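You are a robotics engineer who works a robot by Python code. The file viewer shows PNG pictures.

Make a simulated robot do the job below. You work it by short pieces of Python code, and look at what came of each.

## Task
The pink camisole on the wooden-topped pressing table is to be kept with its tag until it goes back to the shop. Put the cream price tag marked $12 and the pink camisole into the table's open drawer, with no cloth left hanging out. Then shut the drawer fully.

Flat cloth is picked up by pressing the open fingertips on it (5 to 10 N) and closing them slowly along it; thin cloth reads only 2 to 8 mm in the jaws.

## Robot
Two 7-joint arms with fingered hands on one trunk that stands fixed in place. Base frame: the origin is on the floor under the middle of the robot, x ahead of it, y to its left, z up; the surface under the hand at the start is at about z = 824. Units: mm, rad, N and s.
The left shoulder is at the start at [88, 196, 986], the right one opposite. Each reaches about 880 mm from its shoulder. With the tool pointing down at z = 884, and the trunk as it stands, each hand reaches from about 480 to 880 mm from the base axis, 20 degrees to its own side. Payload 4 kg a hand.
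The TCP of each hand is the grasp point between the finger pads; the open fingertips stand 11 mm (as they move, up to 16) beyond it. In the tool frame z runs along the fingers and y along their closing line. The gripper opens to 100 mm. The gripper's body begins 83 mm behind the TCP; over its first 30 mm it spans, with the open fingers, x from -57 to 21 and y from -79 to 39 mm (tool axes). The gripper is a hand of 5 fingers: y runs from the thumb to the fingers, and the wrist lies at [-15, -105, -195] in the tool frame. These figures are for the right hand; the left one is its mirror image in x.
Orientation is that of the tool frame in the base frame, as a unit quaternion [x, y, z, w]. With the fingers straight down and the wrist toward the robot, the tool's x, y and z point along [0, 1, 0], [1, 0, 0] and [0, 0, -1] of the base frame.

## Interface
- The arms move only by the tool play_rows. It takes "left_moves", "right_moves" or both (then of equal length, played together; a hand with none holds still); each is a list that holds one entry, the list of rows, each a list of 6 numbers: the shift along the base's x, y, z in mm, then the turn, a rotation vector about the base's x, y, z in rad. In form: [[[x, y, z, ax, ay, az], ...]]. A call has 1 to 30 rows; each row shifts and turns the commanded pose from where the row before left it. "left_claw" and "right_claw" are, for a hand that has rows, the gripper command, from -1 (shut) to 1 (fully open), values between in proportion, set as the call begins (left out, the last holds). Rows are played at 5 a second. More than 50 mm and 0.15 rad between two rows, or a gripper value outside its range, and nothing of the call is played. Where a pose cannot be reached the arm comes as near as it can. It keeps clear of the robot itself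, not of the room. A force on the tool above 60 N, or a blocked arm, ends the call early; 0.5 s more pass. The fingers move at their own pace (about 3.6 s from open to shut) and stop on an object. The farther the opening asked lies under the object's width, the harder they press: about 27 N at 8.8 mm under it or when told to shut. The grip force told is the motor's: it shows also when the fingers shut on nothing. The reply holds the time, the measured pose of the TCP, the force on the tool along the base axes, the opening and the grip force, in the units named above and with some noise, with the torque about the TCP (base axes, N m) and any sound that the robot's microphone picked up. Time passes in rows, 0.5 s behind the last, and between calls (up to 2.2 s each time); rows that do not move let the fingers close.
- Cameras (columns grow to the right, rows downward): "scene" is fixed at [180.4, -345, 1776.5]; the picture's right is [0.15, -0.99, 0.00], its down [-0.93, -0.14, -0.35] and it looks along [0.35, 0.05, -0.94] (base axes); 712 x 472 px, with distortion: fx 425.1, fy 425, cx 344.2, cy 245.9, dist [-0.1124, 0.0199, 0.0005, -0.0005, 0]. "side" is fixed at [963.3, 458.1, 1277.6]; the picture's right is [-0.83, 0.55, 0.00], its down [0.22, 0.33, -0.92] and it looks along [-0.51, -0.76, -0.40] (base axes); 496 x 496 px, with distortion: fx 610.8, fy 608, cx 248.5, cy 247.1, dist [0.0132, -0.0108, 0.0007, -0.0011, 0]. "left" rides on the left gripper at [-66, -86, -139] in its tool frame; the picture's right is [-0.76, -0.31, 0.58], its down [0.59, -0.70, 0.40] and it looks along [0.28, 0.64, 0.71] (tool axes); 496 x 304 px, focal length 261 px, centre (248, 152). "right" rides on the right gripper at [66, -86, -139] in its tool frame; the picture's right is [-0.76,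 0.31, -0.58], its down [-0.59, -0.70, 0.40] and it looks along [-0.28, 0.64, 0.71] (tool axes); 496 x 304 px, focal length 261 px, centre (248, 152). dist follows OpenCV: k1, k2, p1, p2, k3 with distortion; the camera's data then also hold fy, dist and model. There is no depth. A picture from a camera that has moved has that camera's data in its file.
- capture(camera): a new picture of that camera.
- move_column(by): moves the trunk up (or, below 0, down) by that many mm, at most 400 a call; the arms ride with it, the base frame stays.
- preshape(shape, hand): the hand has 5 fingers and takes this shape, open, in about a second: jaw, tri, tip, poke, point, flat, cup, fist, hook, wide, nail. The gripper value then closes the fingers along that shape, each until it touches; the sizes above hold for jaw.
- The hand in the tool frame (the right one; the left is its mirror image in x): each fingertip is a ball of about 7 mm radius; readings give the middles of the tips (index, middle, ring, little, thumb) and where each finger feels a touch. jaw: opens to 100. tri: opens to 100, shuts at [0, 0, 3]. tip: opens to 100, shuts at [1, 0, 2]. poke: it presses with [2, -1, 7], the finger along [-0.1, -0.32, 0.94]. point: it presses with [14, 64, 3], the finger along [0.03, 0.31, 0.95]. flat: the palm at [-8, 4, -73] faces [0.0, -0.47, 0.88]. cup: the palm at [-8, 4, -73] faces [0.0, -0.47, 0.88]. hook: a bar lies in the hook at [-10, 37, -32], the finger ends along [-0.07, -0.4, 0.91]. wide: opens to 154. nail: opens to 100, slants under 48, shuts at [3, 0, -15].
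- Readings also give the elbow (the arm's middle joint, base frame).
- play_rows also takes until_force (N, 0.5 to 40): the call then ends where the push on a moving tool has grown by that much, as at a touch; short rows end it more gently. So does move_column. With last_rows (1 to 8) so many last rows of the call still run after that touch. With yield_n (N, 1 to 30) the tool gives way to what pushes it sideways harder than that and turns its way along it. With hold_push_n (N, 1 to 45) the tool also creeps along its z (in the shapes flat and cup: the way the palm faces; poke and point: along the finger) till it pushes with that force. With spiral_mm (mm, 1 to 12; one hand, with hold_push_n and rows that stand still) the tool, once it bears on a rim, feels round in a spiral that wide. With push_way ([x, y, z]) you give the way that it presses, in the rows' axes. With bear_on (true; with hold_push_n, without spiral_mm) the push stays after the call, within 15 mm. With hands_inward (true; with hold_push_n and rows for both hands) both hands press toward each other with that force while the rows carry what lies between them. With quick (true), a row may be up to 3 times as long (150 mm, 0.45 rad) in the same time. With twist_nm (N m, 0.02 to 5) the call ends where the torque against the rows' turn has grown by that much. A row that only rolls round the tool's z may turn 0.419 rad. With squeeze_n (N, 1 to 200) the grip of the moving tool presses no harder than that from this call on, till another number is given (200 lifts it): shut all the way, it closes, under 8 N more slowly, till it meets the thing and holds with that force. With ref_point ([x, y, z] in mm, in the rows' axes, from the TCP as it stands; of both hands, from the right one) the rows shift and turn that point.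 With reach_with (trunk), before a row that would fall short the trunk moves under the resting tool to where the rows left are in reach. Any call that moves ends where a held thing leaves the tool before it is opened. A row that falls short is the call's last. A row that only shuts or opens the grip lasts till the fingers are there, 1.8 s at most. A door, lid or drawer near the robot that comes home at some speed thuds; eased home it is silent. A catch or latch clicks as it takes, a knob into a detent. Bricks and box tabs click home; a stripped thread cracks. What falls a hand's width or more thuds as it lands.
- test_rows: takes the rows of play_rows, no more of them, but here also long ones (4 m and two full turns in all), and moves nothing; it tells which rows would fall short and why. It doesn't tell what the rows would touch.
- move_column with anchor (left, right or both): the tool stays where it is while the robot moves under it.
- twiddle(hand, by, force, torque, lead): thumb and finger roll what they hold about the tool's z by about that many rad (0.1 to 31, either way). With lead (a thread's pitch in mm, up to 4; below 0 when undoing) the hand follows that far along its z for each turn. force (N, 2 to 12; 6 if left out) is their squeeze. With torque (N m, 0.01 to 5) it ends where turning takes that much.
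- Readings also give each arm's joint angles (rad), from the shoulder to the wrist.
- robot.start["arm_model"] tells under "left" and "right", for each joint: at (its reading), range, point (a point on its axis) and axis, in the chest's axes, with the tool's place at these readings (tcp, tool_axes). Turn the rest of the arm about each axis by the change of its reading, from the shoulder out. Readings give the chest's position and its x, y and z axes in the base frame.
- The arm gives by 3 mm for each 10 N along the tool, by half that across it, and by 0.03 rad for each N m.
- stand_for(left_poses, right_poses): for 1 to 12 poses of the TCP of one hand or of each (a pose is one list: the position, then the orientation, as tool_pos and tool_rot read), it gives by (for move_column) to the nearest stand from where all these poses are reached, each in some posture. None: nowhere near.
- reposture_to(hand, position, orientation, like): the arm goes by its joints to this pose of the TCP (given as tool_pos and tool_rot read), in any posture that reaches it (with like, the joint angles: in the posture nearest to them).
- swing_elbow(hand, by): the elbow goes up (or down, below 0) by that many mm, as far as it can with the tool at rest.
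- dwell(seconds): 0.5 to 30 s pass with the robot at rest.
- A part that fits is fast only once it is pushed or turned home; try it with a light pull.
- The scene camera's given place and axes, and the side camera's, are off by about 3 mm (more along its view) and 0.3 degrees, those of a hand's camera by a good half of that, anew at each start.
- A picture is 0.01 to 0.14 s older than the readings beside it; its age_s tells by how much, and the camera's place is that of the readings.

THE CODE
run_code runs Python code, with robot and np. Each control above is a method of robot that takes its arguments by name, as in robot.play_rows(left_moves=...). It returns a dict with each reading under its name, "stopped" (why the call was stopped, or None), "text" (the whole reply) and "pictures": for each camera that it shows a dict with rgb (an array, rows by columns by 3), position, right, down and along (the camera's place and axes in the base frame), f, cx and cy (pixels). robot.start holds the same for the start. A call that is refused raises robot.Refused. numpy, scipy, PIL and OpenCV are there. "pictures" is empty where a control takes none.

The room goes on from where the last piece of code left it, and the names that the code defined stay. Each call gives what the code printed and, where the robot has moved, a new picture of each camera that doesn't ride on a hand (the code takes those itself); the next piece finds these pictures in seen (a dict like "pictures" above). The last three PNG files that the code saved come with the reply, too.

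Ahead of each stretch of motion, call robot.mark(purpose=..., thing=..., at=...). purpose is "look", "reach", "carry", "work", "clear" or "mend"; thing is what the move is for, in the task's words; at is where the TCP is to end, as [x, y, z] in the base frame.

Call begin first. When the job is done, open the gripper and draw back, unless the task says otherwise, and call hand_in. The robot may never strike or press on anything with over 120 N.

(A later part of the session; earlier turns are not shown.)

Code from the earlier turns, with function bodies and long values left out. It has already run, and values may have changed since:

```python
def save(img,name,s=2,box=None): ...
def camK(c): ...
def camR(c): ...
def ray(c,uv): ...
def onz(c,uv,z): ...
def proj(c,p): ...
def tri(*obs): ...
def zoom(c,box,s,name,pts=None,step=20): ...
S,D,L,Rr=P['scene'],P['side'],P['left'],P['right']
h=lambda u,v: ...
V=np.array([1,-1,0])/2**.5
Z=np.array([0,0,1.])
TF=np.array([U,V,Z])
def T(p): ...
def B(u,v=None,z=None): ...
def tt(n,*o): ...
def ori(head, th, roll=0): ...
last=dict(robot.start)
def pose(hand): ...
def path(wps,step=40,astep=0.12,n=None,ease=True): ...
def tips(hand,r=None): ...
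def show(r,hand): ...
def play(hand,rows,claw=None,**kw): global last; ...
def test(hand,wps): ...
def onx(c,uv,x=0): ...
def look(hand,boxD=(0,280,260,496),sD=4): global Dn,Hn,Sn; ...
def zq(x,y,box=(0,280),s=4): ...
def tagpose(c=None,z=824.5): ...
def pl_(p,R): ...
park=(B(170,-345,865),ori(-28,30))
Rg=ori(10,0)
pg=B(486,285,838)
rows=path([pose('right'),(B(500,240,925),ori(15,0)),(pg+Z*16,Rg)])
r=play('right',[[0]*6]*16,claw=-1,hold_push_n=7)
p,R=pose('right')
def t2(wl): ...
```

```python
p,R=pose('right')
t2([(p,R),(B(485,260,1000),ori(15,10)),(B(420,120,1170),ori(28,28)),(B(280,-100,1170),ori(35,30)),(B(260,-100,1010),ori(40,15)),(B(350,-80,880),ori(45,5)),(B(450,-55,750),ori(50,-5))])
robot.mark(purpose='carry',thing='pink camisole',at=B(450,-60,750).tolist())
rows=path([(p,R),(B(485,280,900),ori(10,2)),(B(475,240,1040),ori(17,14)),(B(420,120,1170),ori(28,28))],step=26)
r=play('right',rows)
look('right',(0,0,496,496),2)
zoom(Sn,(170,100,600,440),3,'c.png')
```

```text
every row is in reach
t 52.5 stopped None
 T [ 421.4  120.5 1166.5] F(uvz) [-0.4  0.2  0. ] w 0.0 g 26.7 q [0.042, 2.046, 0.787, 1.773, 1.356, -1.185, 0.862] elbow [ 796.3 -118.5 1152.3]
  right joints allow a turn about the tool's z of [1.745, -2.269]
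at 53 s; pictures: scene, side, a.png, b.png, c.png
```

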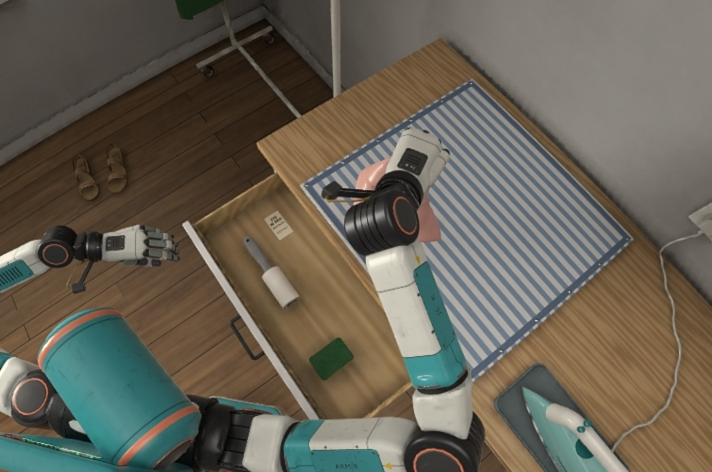

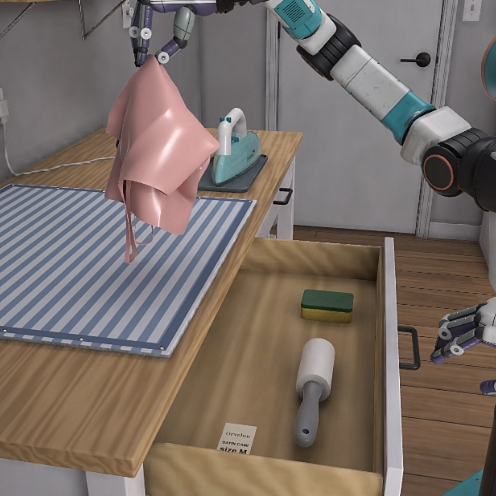

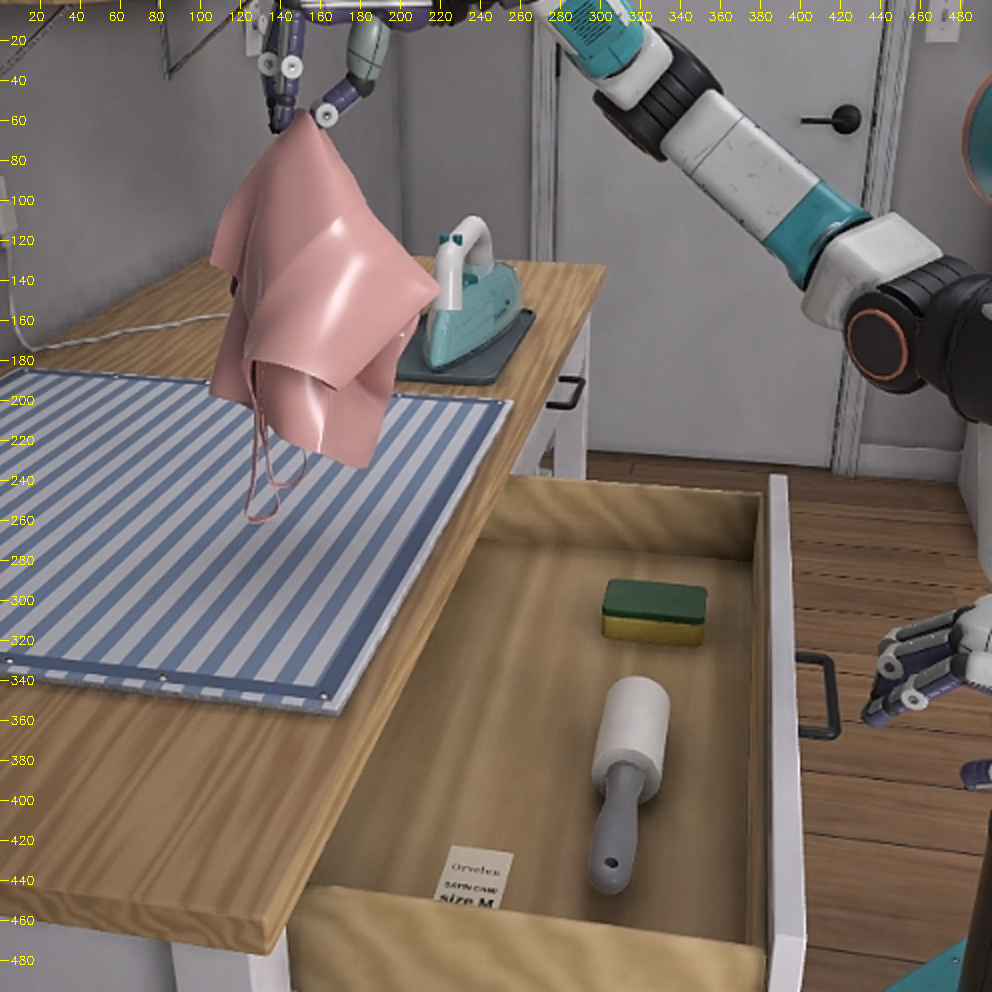

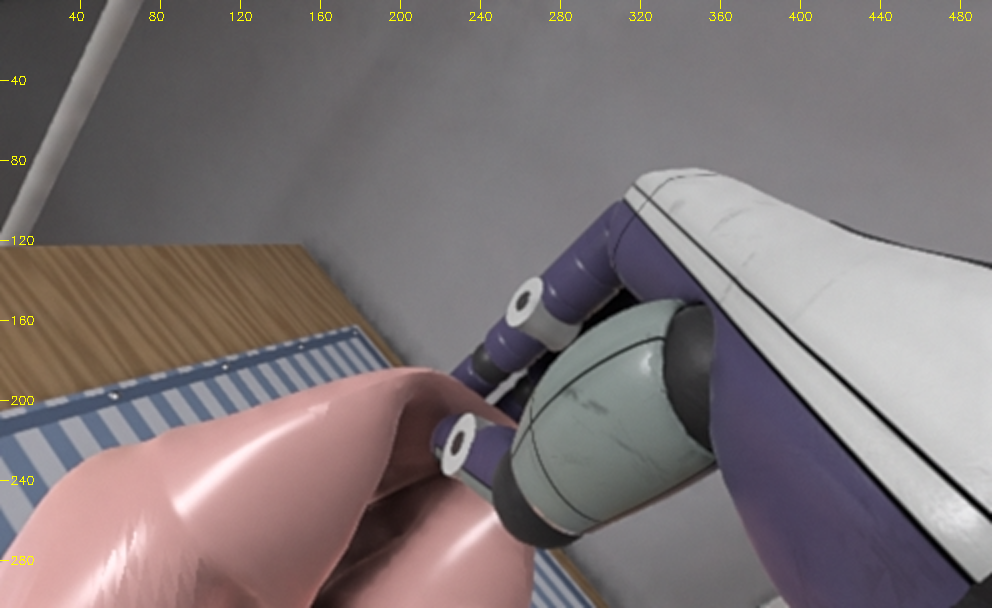

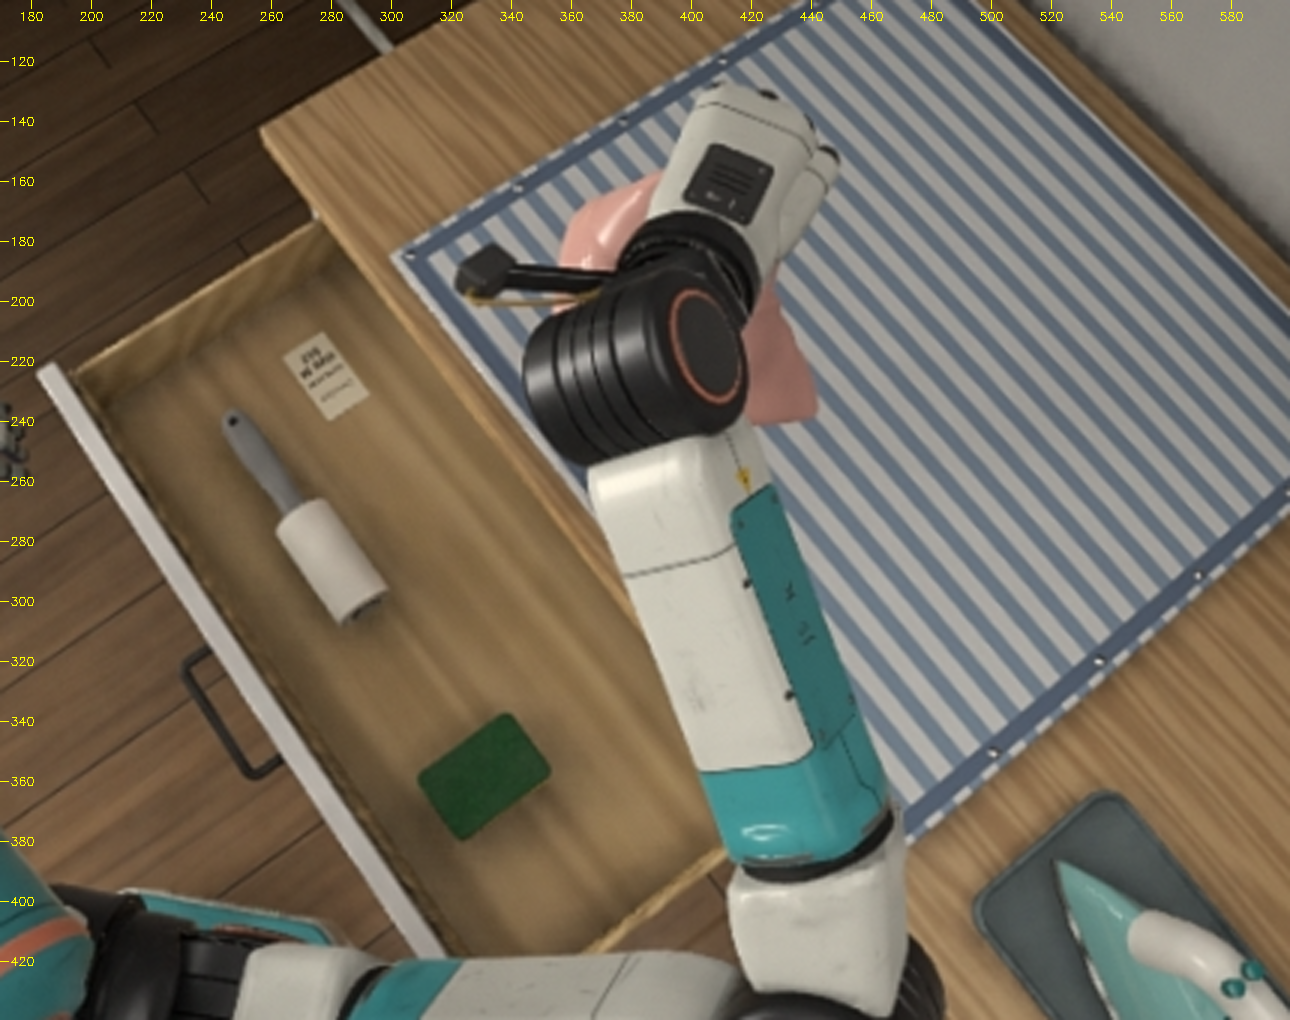

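```python
p,R=pose('right')
rows=path([(p,R),(B(310,-70,1160),ori(32,28)),(B(280,-90,1090),ori(34,22)),(B(275,-88,1000),ori(35,15))],step=26)
r=play('right',rows)
look('right',(100,100,496,496),2.5)
zoom(Sn,(170,100,500,440),3,'c.png')
Ln=robot.capture(camera='left')['pictures']['left'];zoom(Ln,(0,0,496,304),2,'b.png',step=40)
```

```text
t 59.3 stopped None
 T [ 272.9  -89.  1001.1] F(uvz) [-0.6 -0.3 -0.5] w 0.0 g 26.5 q [-0.244, 2.405, 0.935, 2.225, 1.354, -1.222, 1.607] elbow [ 677.2 -119.4 1216.2]
  right joints allow a turn about the tool's z of [0.873, -2.967]
at 60 s; pictures: scene, side, a.png, c.png, b.png
```

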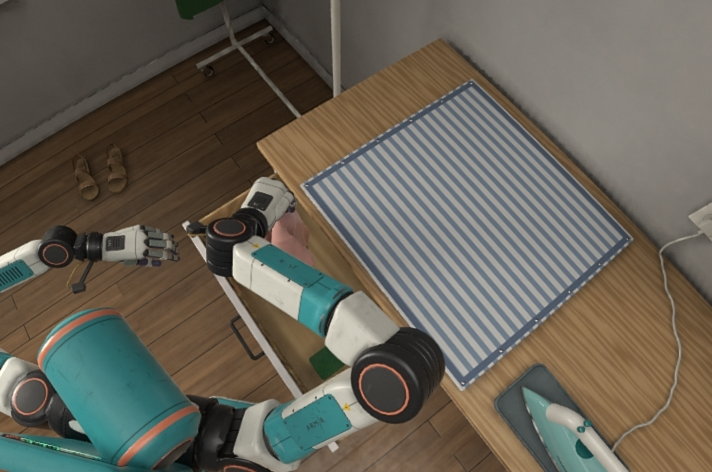

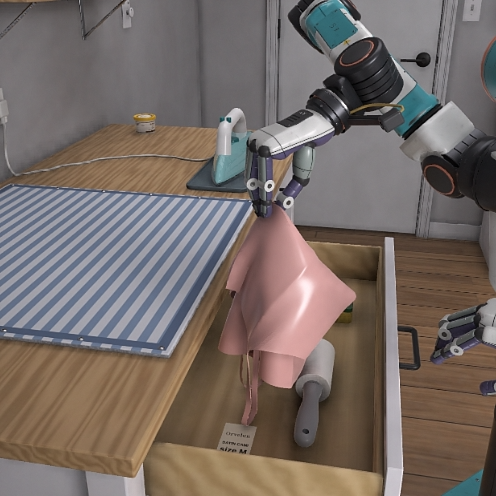

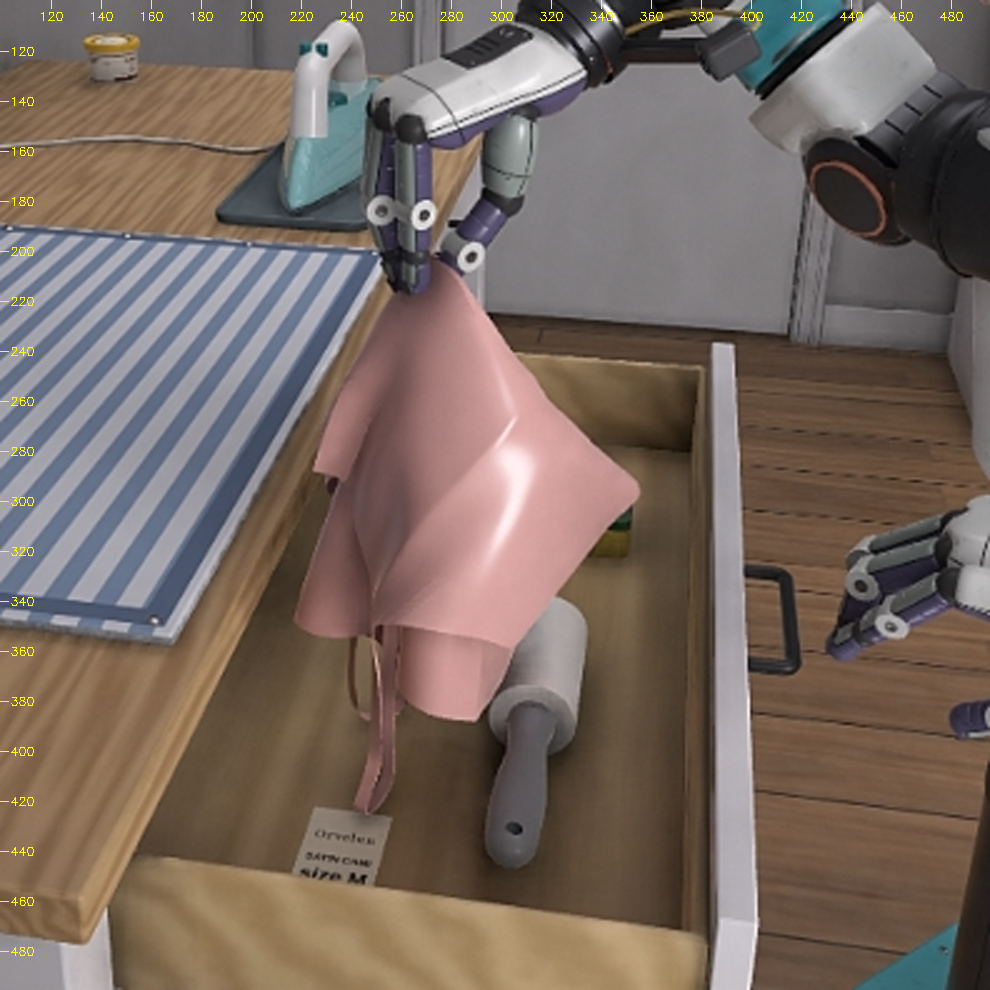

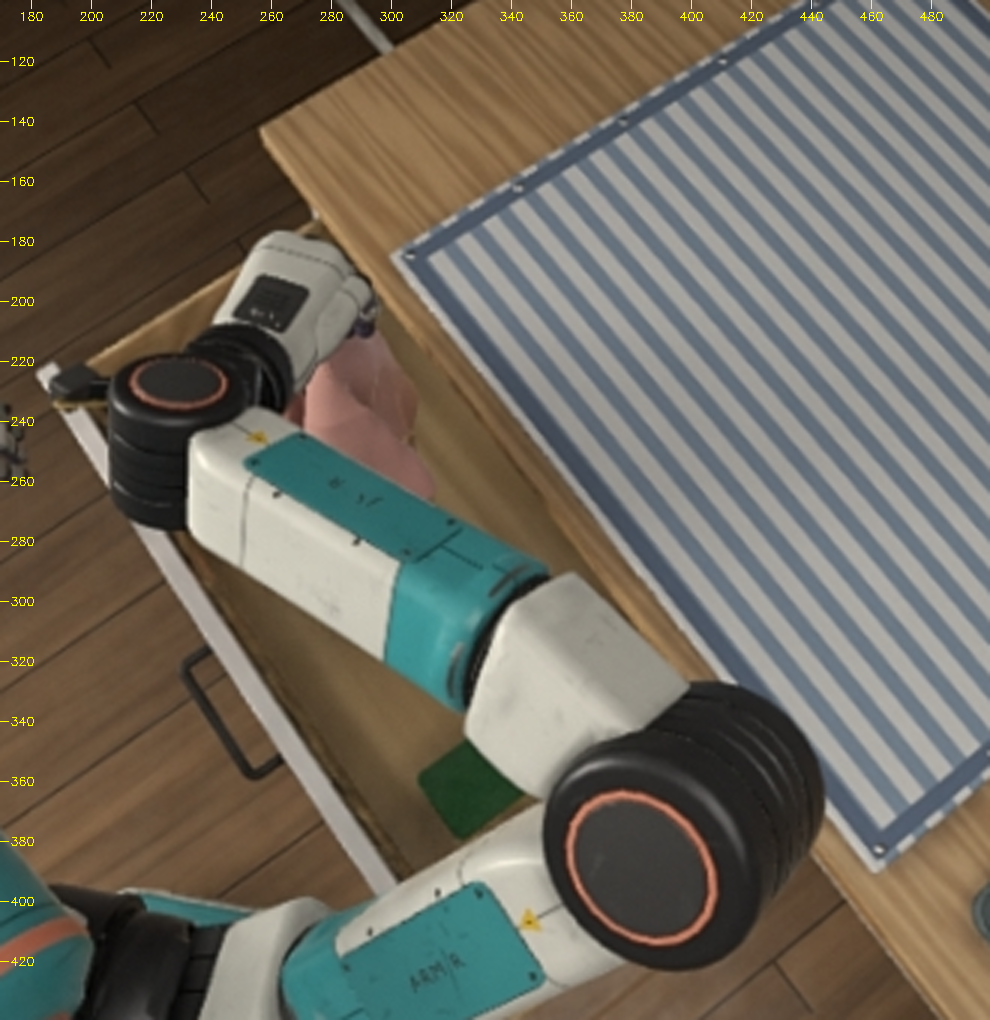

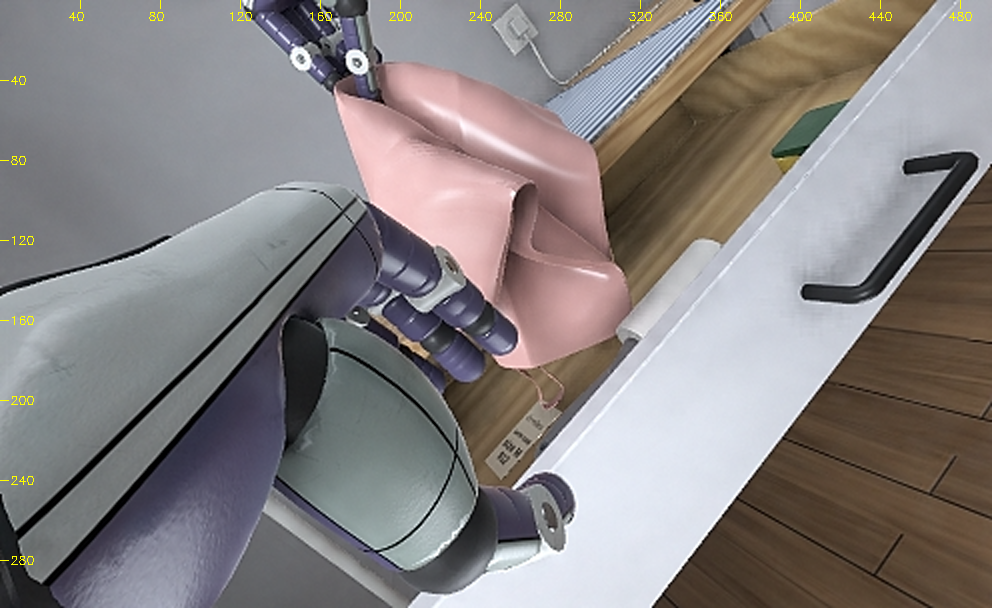

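```python
p,R=pose('right')
wl=[(p,R),(B(280,-68,940),ori(35,10)),(B(350,-62,880),ori(40,5)),(B(430,-82,810),ori(52,-3)),(B(490,-85,745),ori(62,-8))]
rows=path(wl,step=22)
tr=robot.test_rows(right_moves=[rows])['text'];print(tr)
if tr.startswith('every'):
    robot.mark(purpose='carry',thing='pink camisole',at=wl[-1][0].tolist())
    r=play('right',rows)
    print(tips('right'))
    look('right',(100,100,496,496),2.5)
    zoom(Sn,(170,100,500,440),3,'c.png')
    Ln=robot.capture(camera='left')['pictures']['left'];save(np.vstack([Ln['rgb'],Hn['rgb']]),'b.png',2)
```

```text
every row is in reach
right fingertips at the last pose, as now bent (base frame): [[383.0, -296.0, 742.0], [387.0, -314.0, 738.0], [390.0, -329.0, 743.0], [399.0, -343.0, 756.0], [370.0, -305.0, 743.0]]
t 64.3 stopped None
 T [489.7 -84.1 743.2] F(uvz) [-0.3 -0.3  0.2] w 0.0 g 26.9 q [-0.325, 1.272, 0.546, 2.494, 1.166, -1.304, 0.464] elbow [ 875.5 -147.7  898.3]
  right joints allow a turn about the tool's z of [0.0, -3.84]
[[484.5 -88.9 742.2]
 [495.3 -73.5 739.2]
 [503.4 -60.9 742.7]
 [507.1 -44.6 755.4]
 [500.3 -92.4 741.8]]
at 64 s; pictures: scene, side, a.png, c.png, b.png
```

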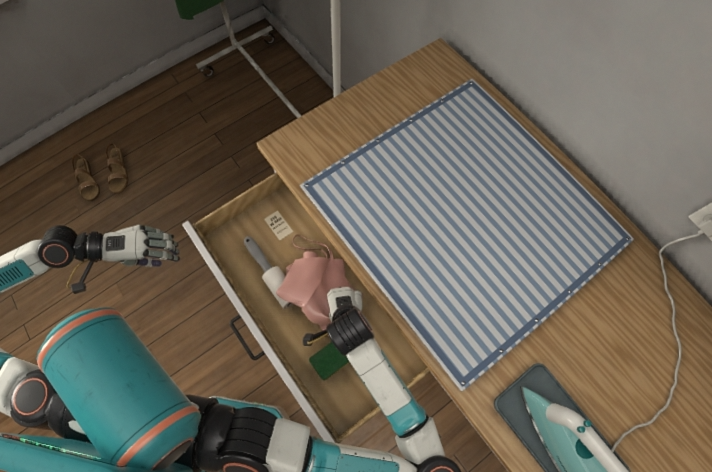

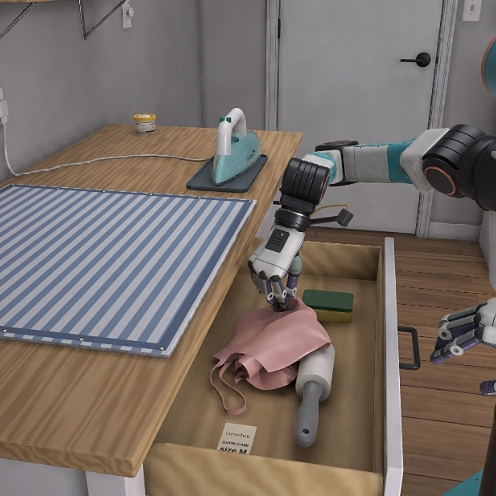

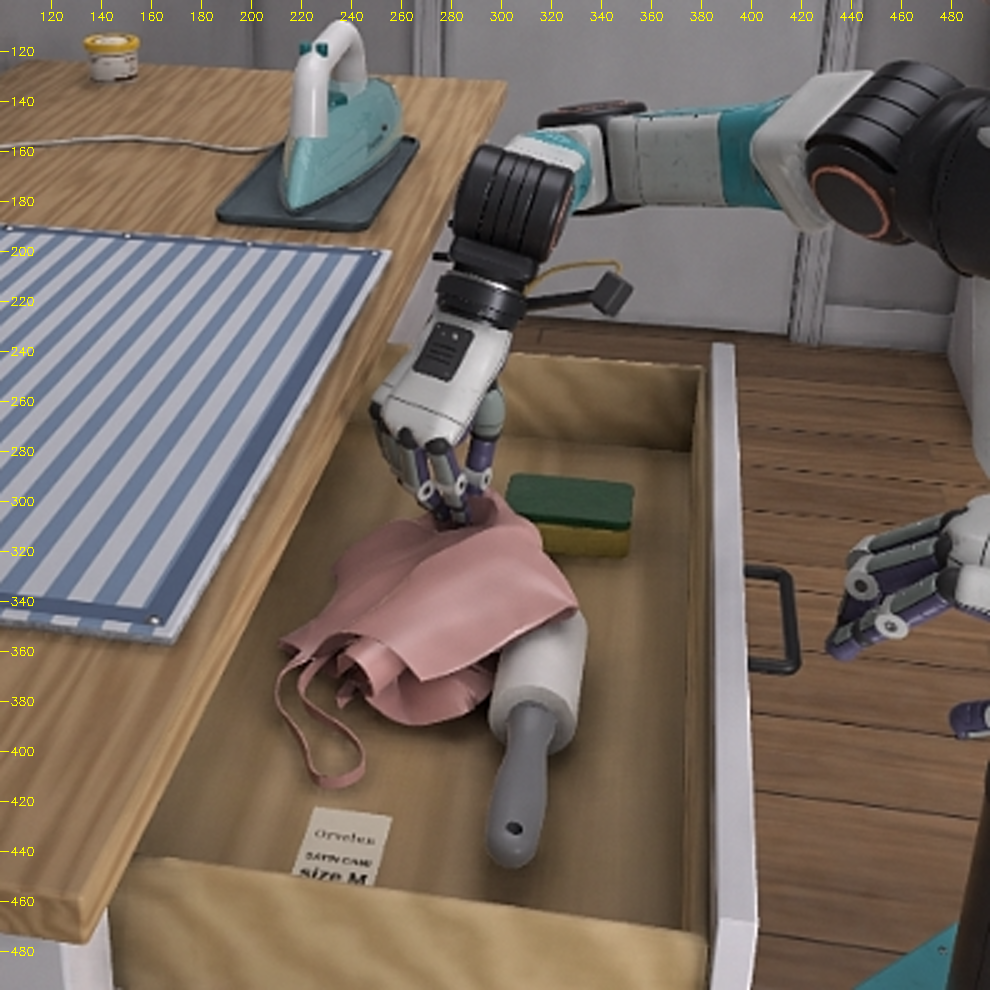

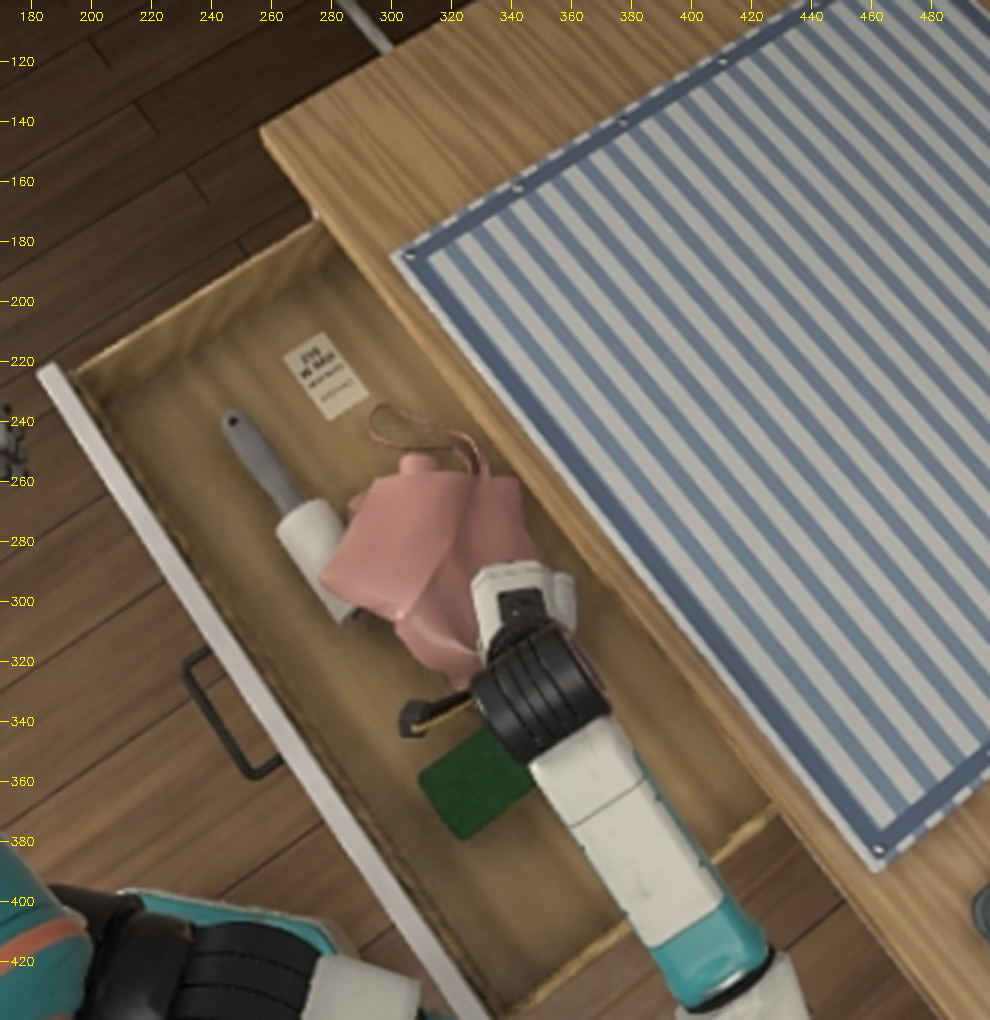

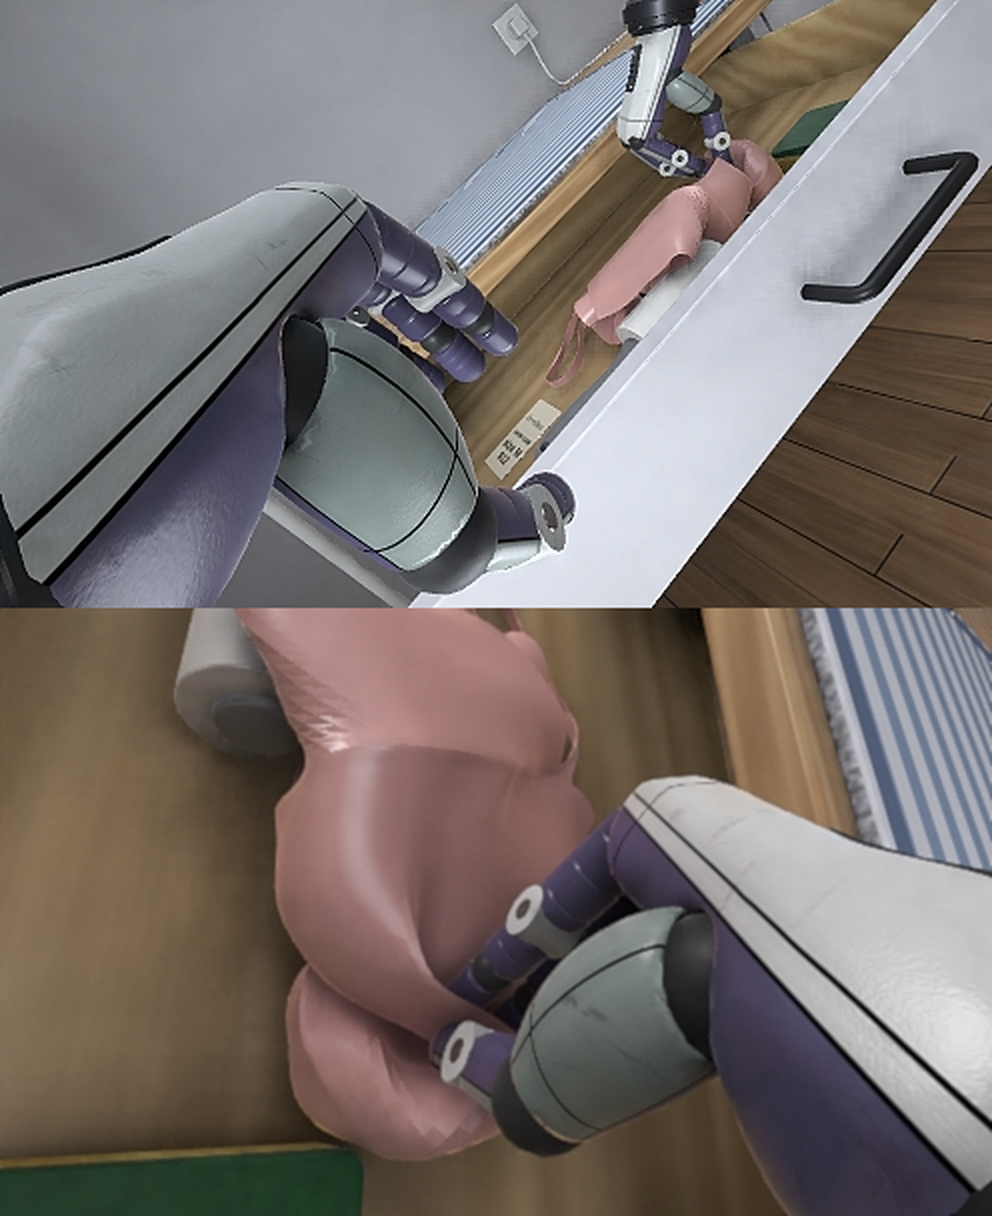

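```python
cs=lambda x,y:zq(x,y,(170,100),3); cd=lambda x,y:zq(x,y,(100,100),2.5)
tt('ridge',(Sn,cs(400,617)),(Hn,h(330,745-608)),(Ln,h(705,207)))
tt('corner on roller',(Sn,cs(321,577)),(Dn,cd(577,610)),(Ln,h(694,255)))
tt('front corner',(Sn,cs(381,477)),(Dn,cd(419,682)))
tt('lobe',(Sn,cs(460,686)),(Hn,h(300,1060-608)),(Ln,h(778,168)))
tt('handle L',(Ln,h(866,295)),(D,(417,366.5)),(S,(231,323)))
tt('handle R',(Ln,h(972,160)),(D,(413,328)),(S,(254,358)))
def onv(c,uv,v):
    o,d=ray(c,uv);o=T(o);d=TF@d;return o+d*(v-o[1])/d[1]
print([onv(Ln,h(*uv),-277) for uv in [(950,10),(700,290),(600,412),(992,170),(652,606)]])
p,R=pose('right')
t2([(p,R),(B(488,-84,800),ori(62,-8)),(B(500,-50,900),ori(58,-5)),(B(590,40,980),ori(45,0))])
```

```text
ridge [ 417.9 -144.9  754.1] [2.7, 2.2, 1.2]
corner on roller [ 357.9 -179.6  756.5] [3.0, 2.8, 4.0]
front corner [303.7 -87.7 731. ] [1.2, 1.2]
lobe [ 499.3 -138.5  725.5] [8.7, 6.0, 3.6]
handle L [ 348.  -311.3  739.1] [3.0, 2.7, 1.9]
handle R [ 454.5 -310.5  741.1] [4.2, 4.6, 1.4]
[array([ 541.8, -277. ,  788.8]), array([ 291. , -277. ,  792.5]), array([ 206.1, -277. ,  789.8]), array([ 516.9, -277. ,  682.1]), array([ 154. , -277. ,  684.3])]
every row is in reach
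at 64 s; pictures: scene, side
```

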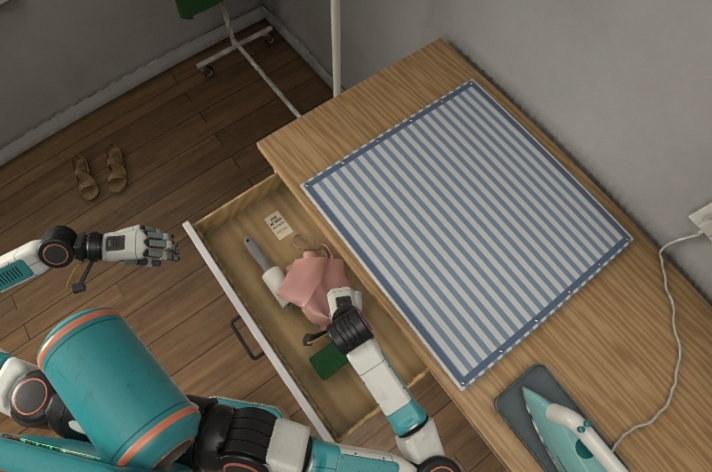

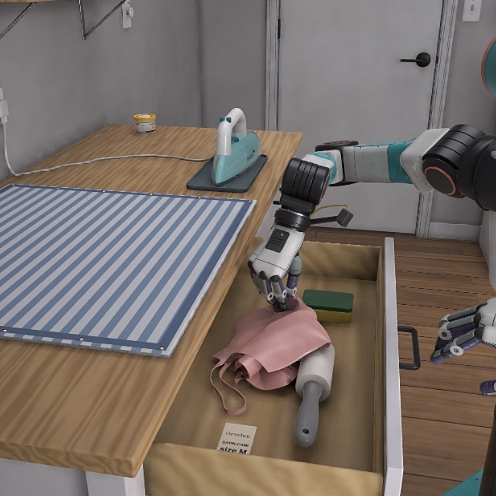

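```python
p,R=pose('right')
end=(B(590,40,980),ori(45,0))
robot.mark(purpose='clear',thing='pink camisole',at=end[0].tolist())
r=play('right',[[0]*6],claw=0.0)
rows=path([(p,R),(B(490,-84,805),ori(62,-8)),(B(503,-52,900),ori(58,-5)),end],step=30)
r=play('right',rows)
look('right',(100,100,496,496),2.5)
zoom(Sn,(170,100,500,440),3,'c.png')
Ln=robot.capture(camera='left')['pictures']['left'];save(np.vstack([Ln['rgb'],Hn['rgb']]),'b.png',2)
```

```text
t 65.8 stopped None
 T [490.1 -84.5 743.3] F(uvz) [-0.1 -0.6 -0.3] w 45.7 g 4.1 q [-0.323, 1.274, 0.546, 2.496, 1.166, -1.304, 0.464] elbow [ 876.5 -145.9  897.1]
  left_mean force [0.02, -0.06, -0.22]
  right_mean force [0.04, -0.05, 0.35]
  right joints allow a turn about the tool's z of [0.0, -3.84]
t 67.0 stopped stopped in row 3 (right hand): the held thing left the tool; the commanded pose is now the measured one
 T [491.6 -87.3 789.1] F(uvz) [-0.   0.4  0.2] w 48.4 g 0.2 q [-0.251, 1.302, 0.66, 2.501, 1.323, -1.405, 0.473] elbow [ 868.5 -140.2  909.9]
  right joints allow a turn about the tool's z of [0.0, -3.665]
  stopped in row 3 (right hand) the held thing left the tool; the commanded pose is now the measured one
at 67 s; pictures: scene, side, a.png, c.png, b.png
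```

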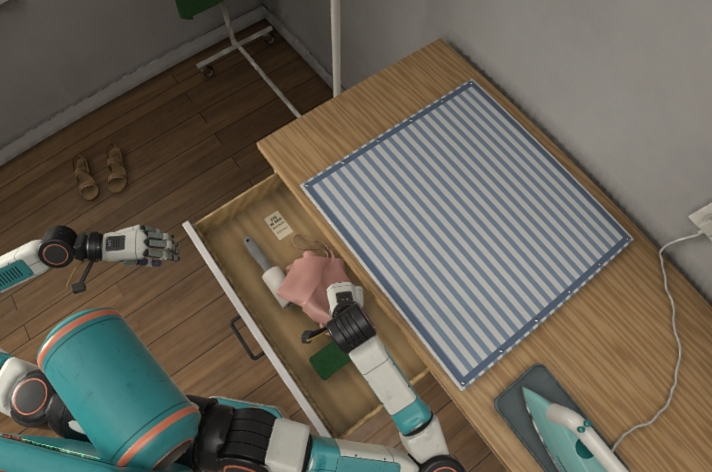

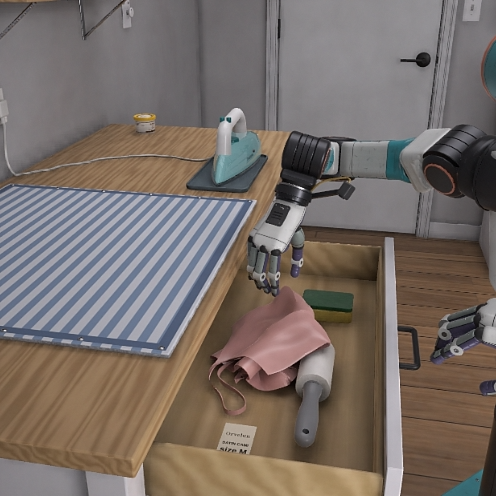

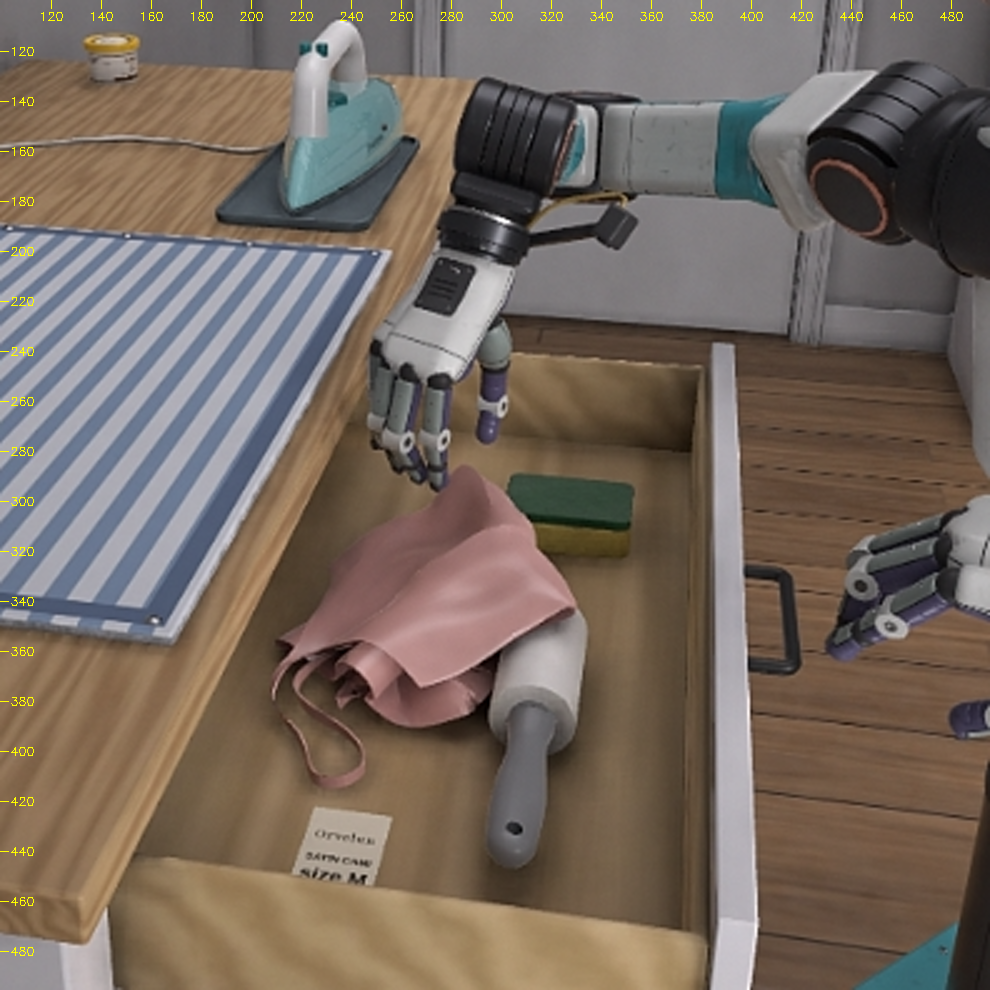

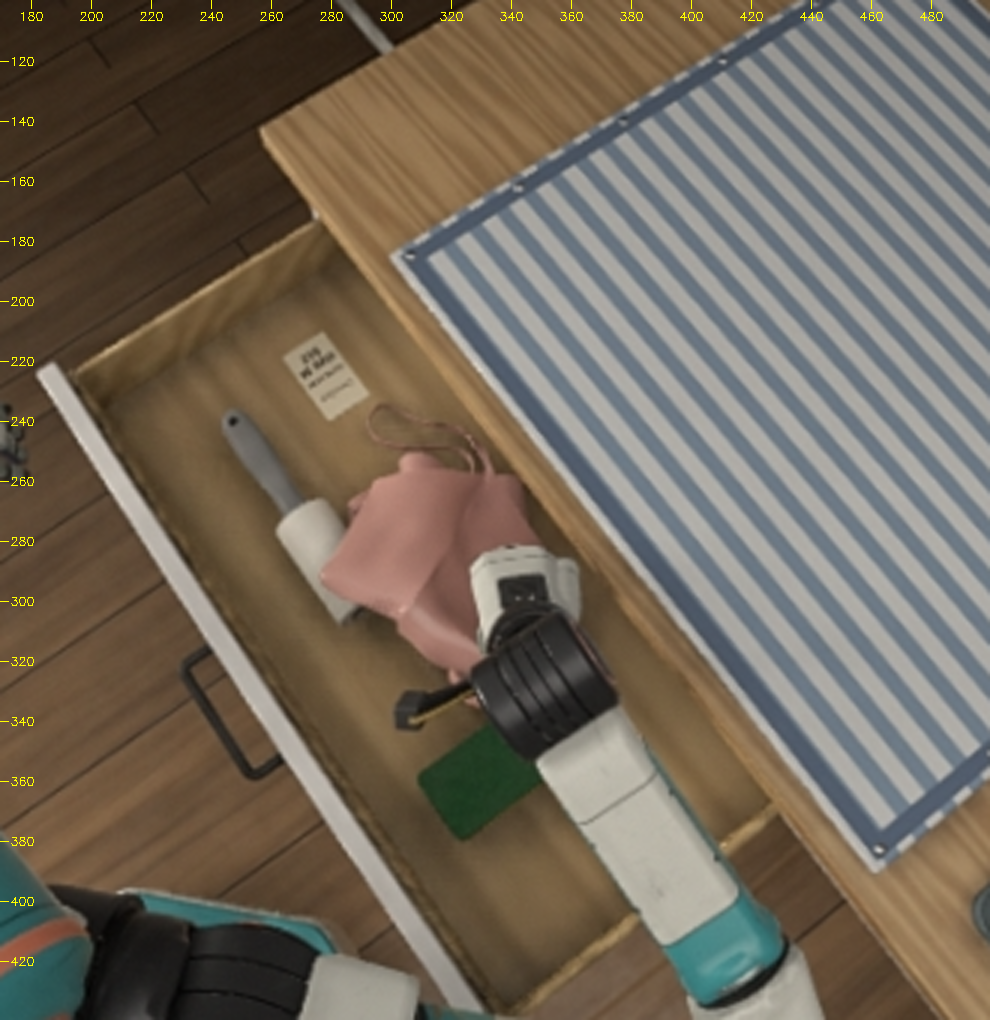

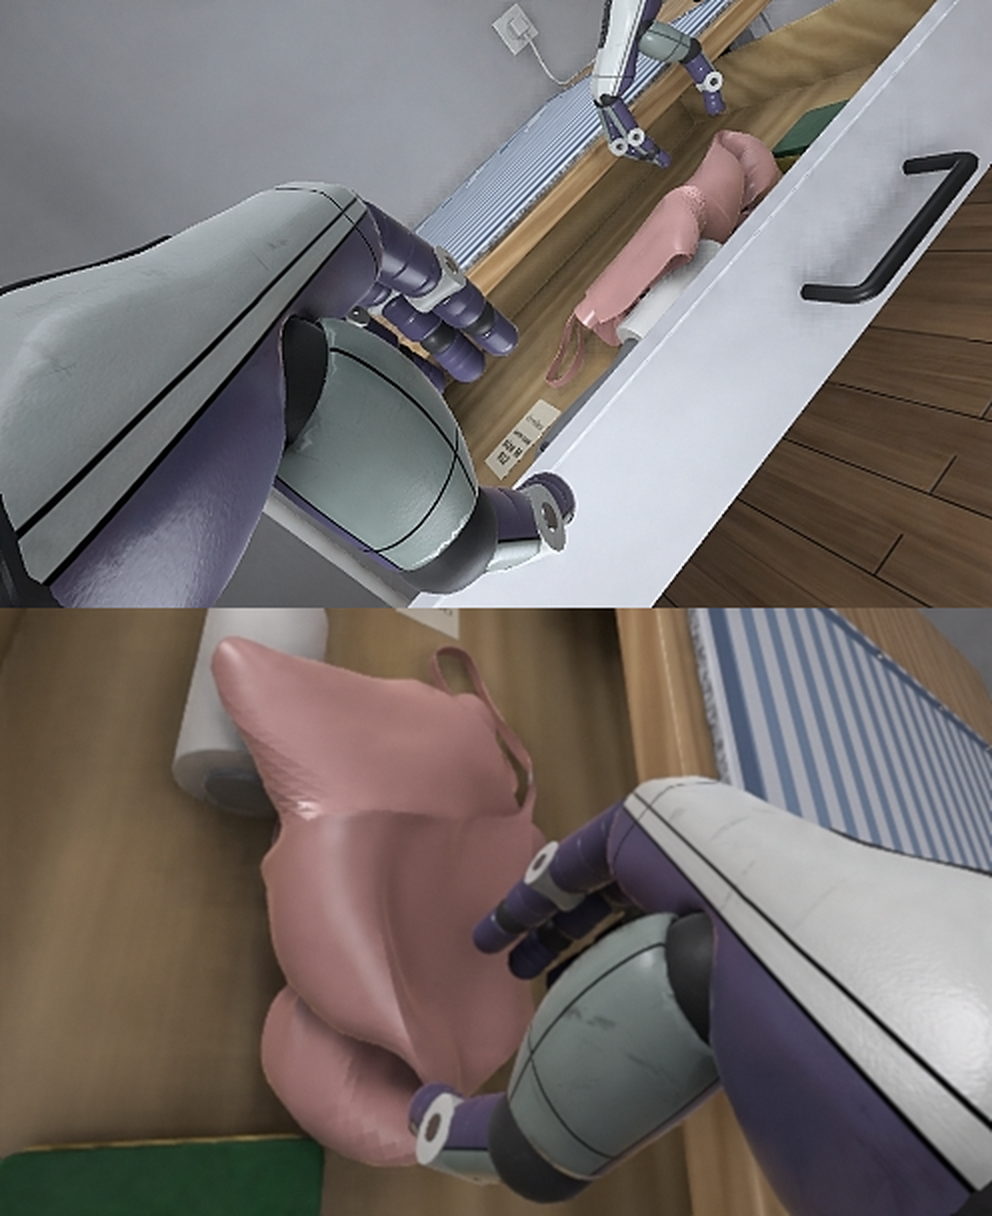

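```python
pk,e=tri((Dn,cd(466,466)),(Ln,h(719,133)),(Hn,h(440,1085-608)));print('peak',T(pk),e)
if pk[2]<772:
    p,R=pose('right')
    rows=path([(p,R),(B(497,-72,860),ori(60,-7)),(B(515,-35,920),ori(56,-4)),end],step=35)
    r=play('right',rows,claw=1)
    look('right',(100,100,496,496),2.5)
    zoom(Sn,(170,100,500,440),3,'c.png')
    Ln=robot.capture(camera='left')['pictures']['left'];save(np.vstack([Ln['rgb'],Hn['rgb']]),'b.png',2)
print(last['left_fingertips'])
```

```text
peak [514.6 -88.7 768.4] [3.4, 1.6, 2.1]
t 69.4 stopped None
 T [591.4  42.  980.9] F(uvz) [ 0.4 -0.   0.5] w 99.9 g 0.1 q [0.058, 1.358, 1.021, 2.037, 1.527, -1.801, 0.286] elbow [ 858.7 -121.5  934.9]
  right joints allow a turn about the tool's z of [0.698, -2.967]
[[-4.8, 28.7, 4.1], [10.8, 29.1, 3.7], [27.1, 30.8, 0.2], [42.5, 30.7, -11.5], [-0.2, -30.8, 2.3]]
at 69 s; pictures: scene, side, a.png, c.png, b.png
```

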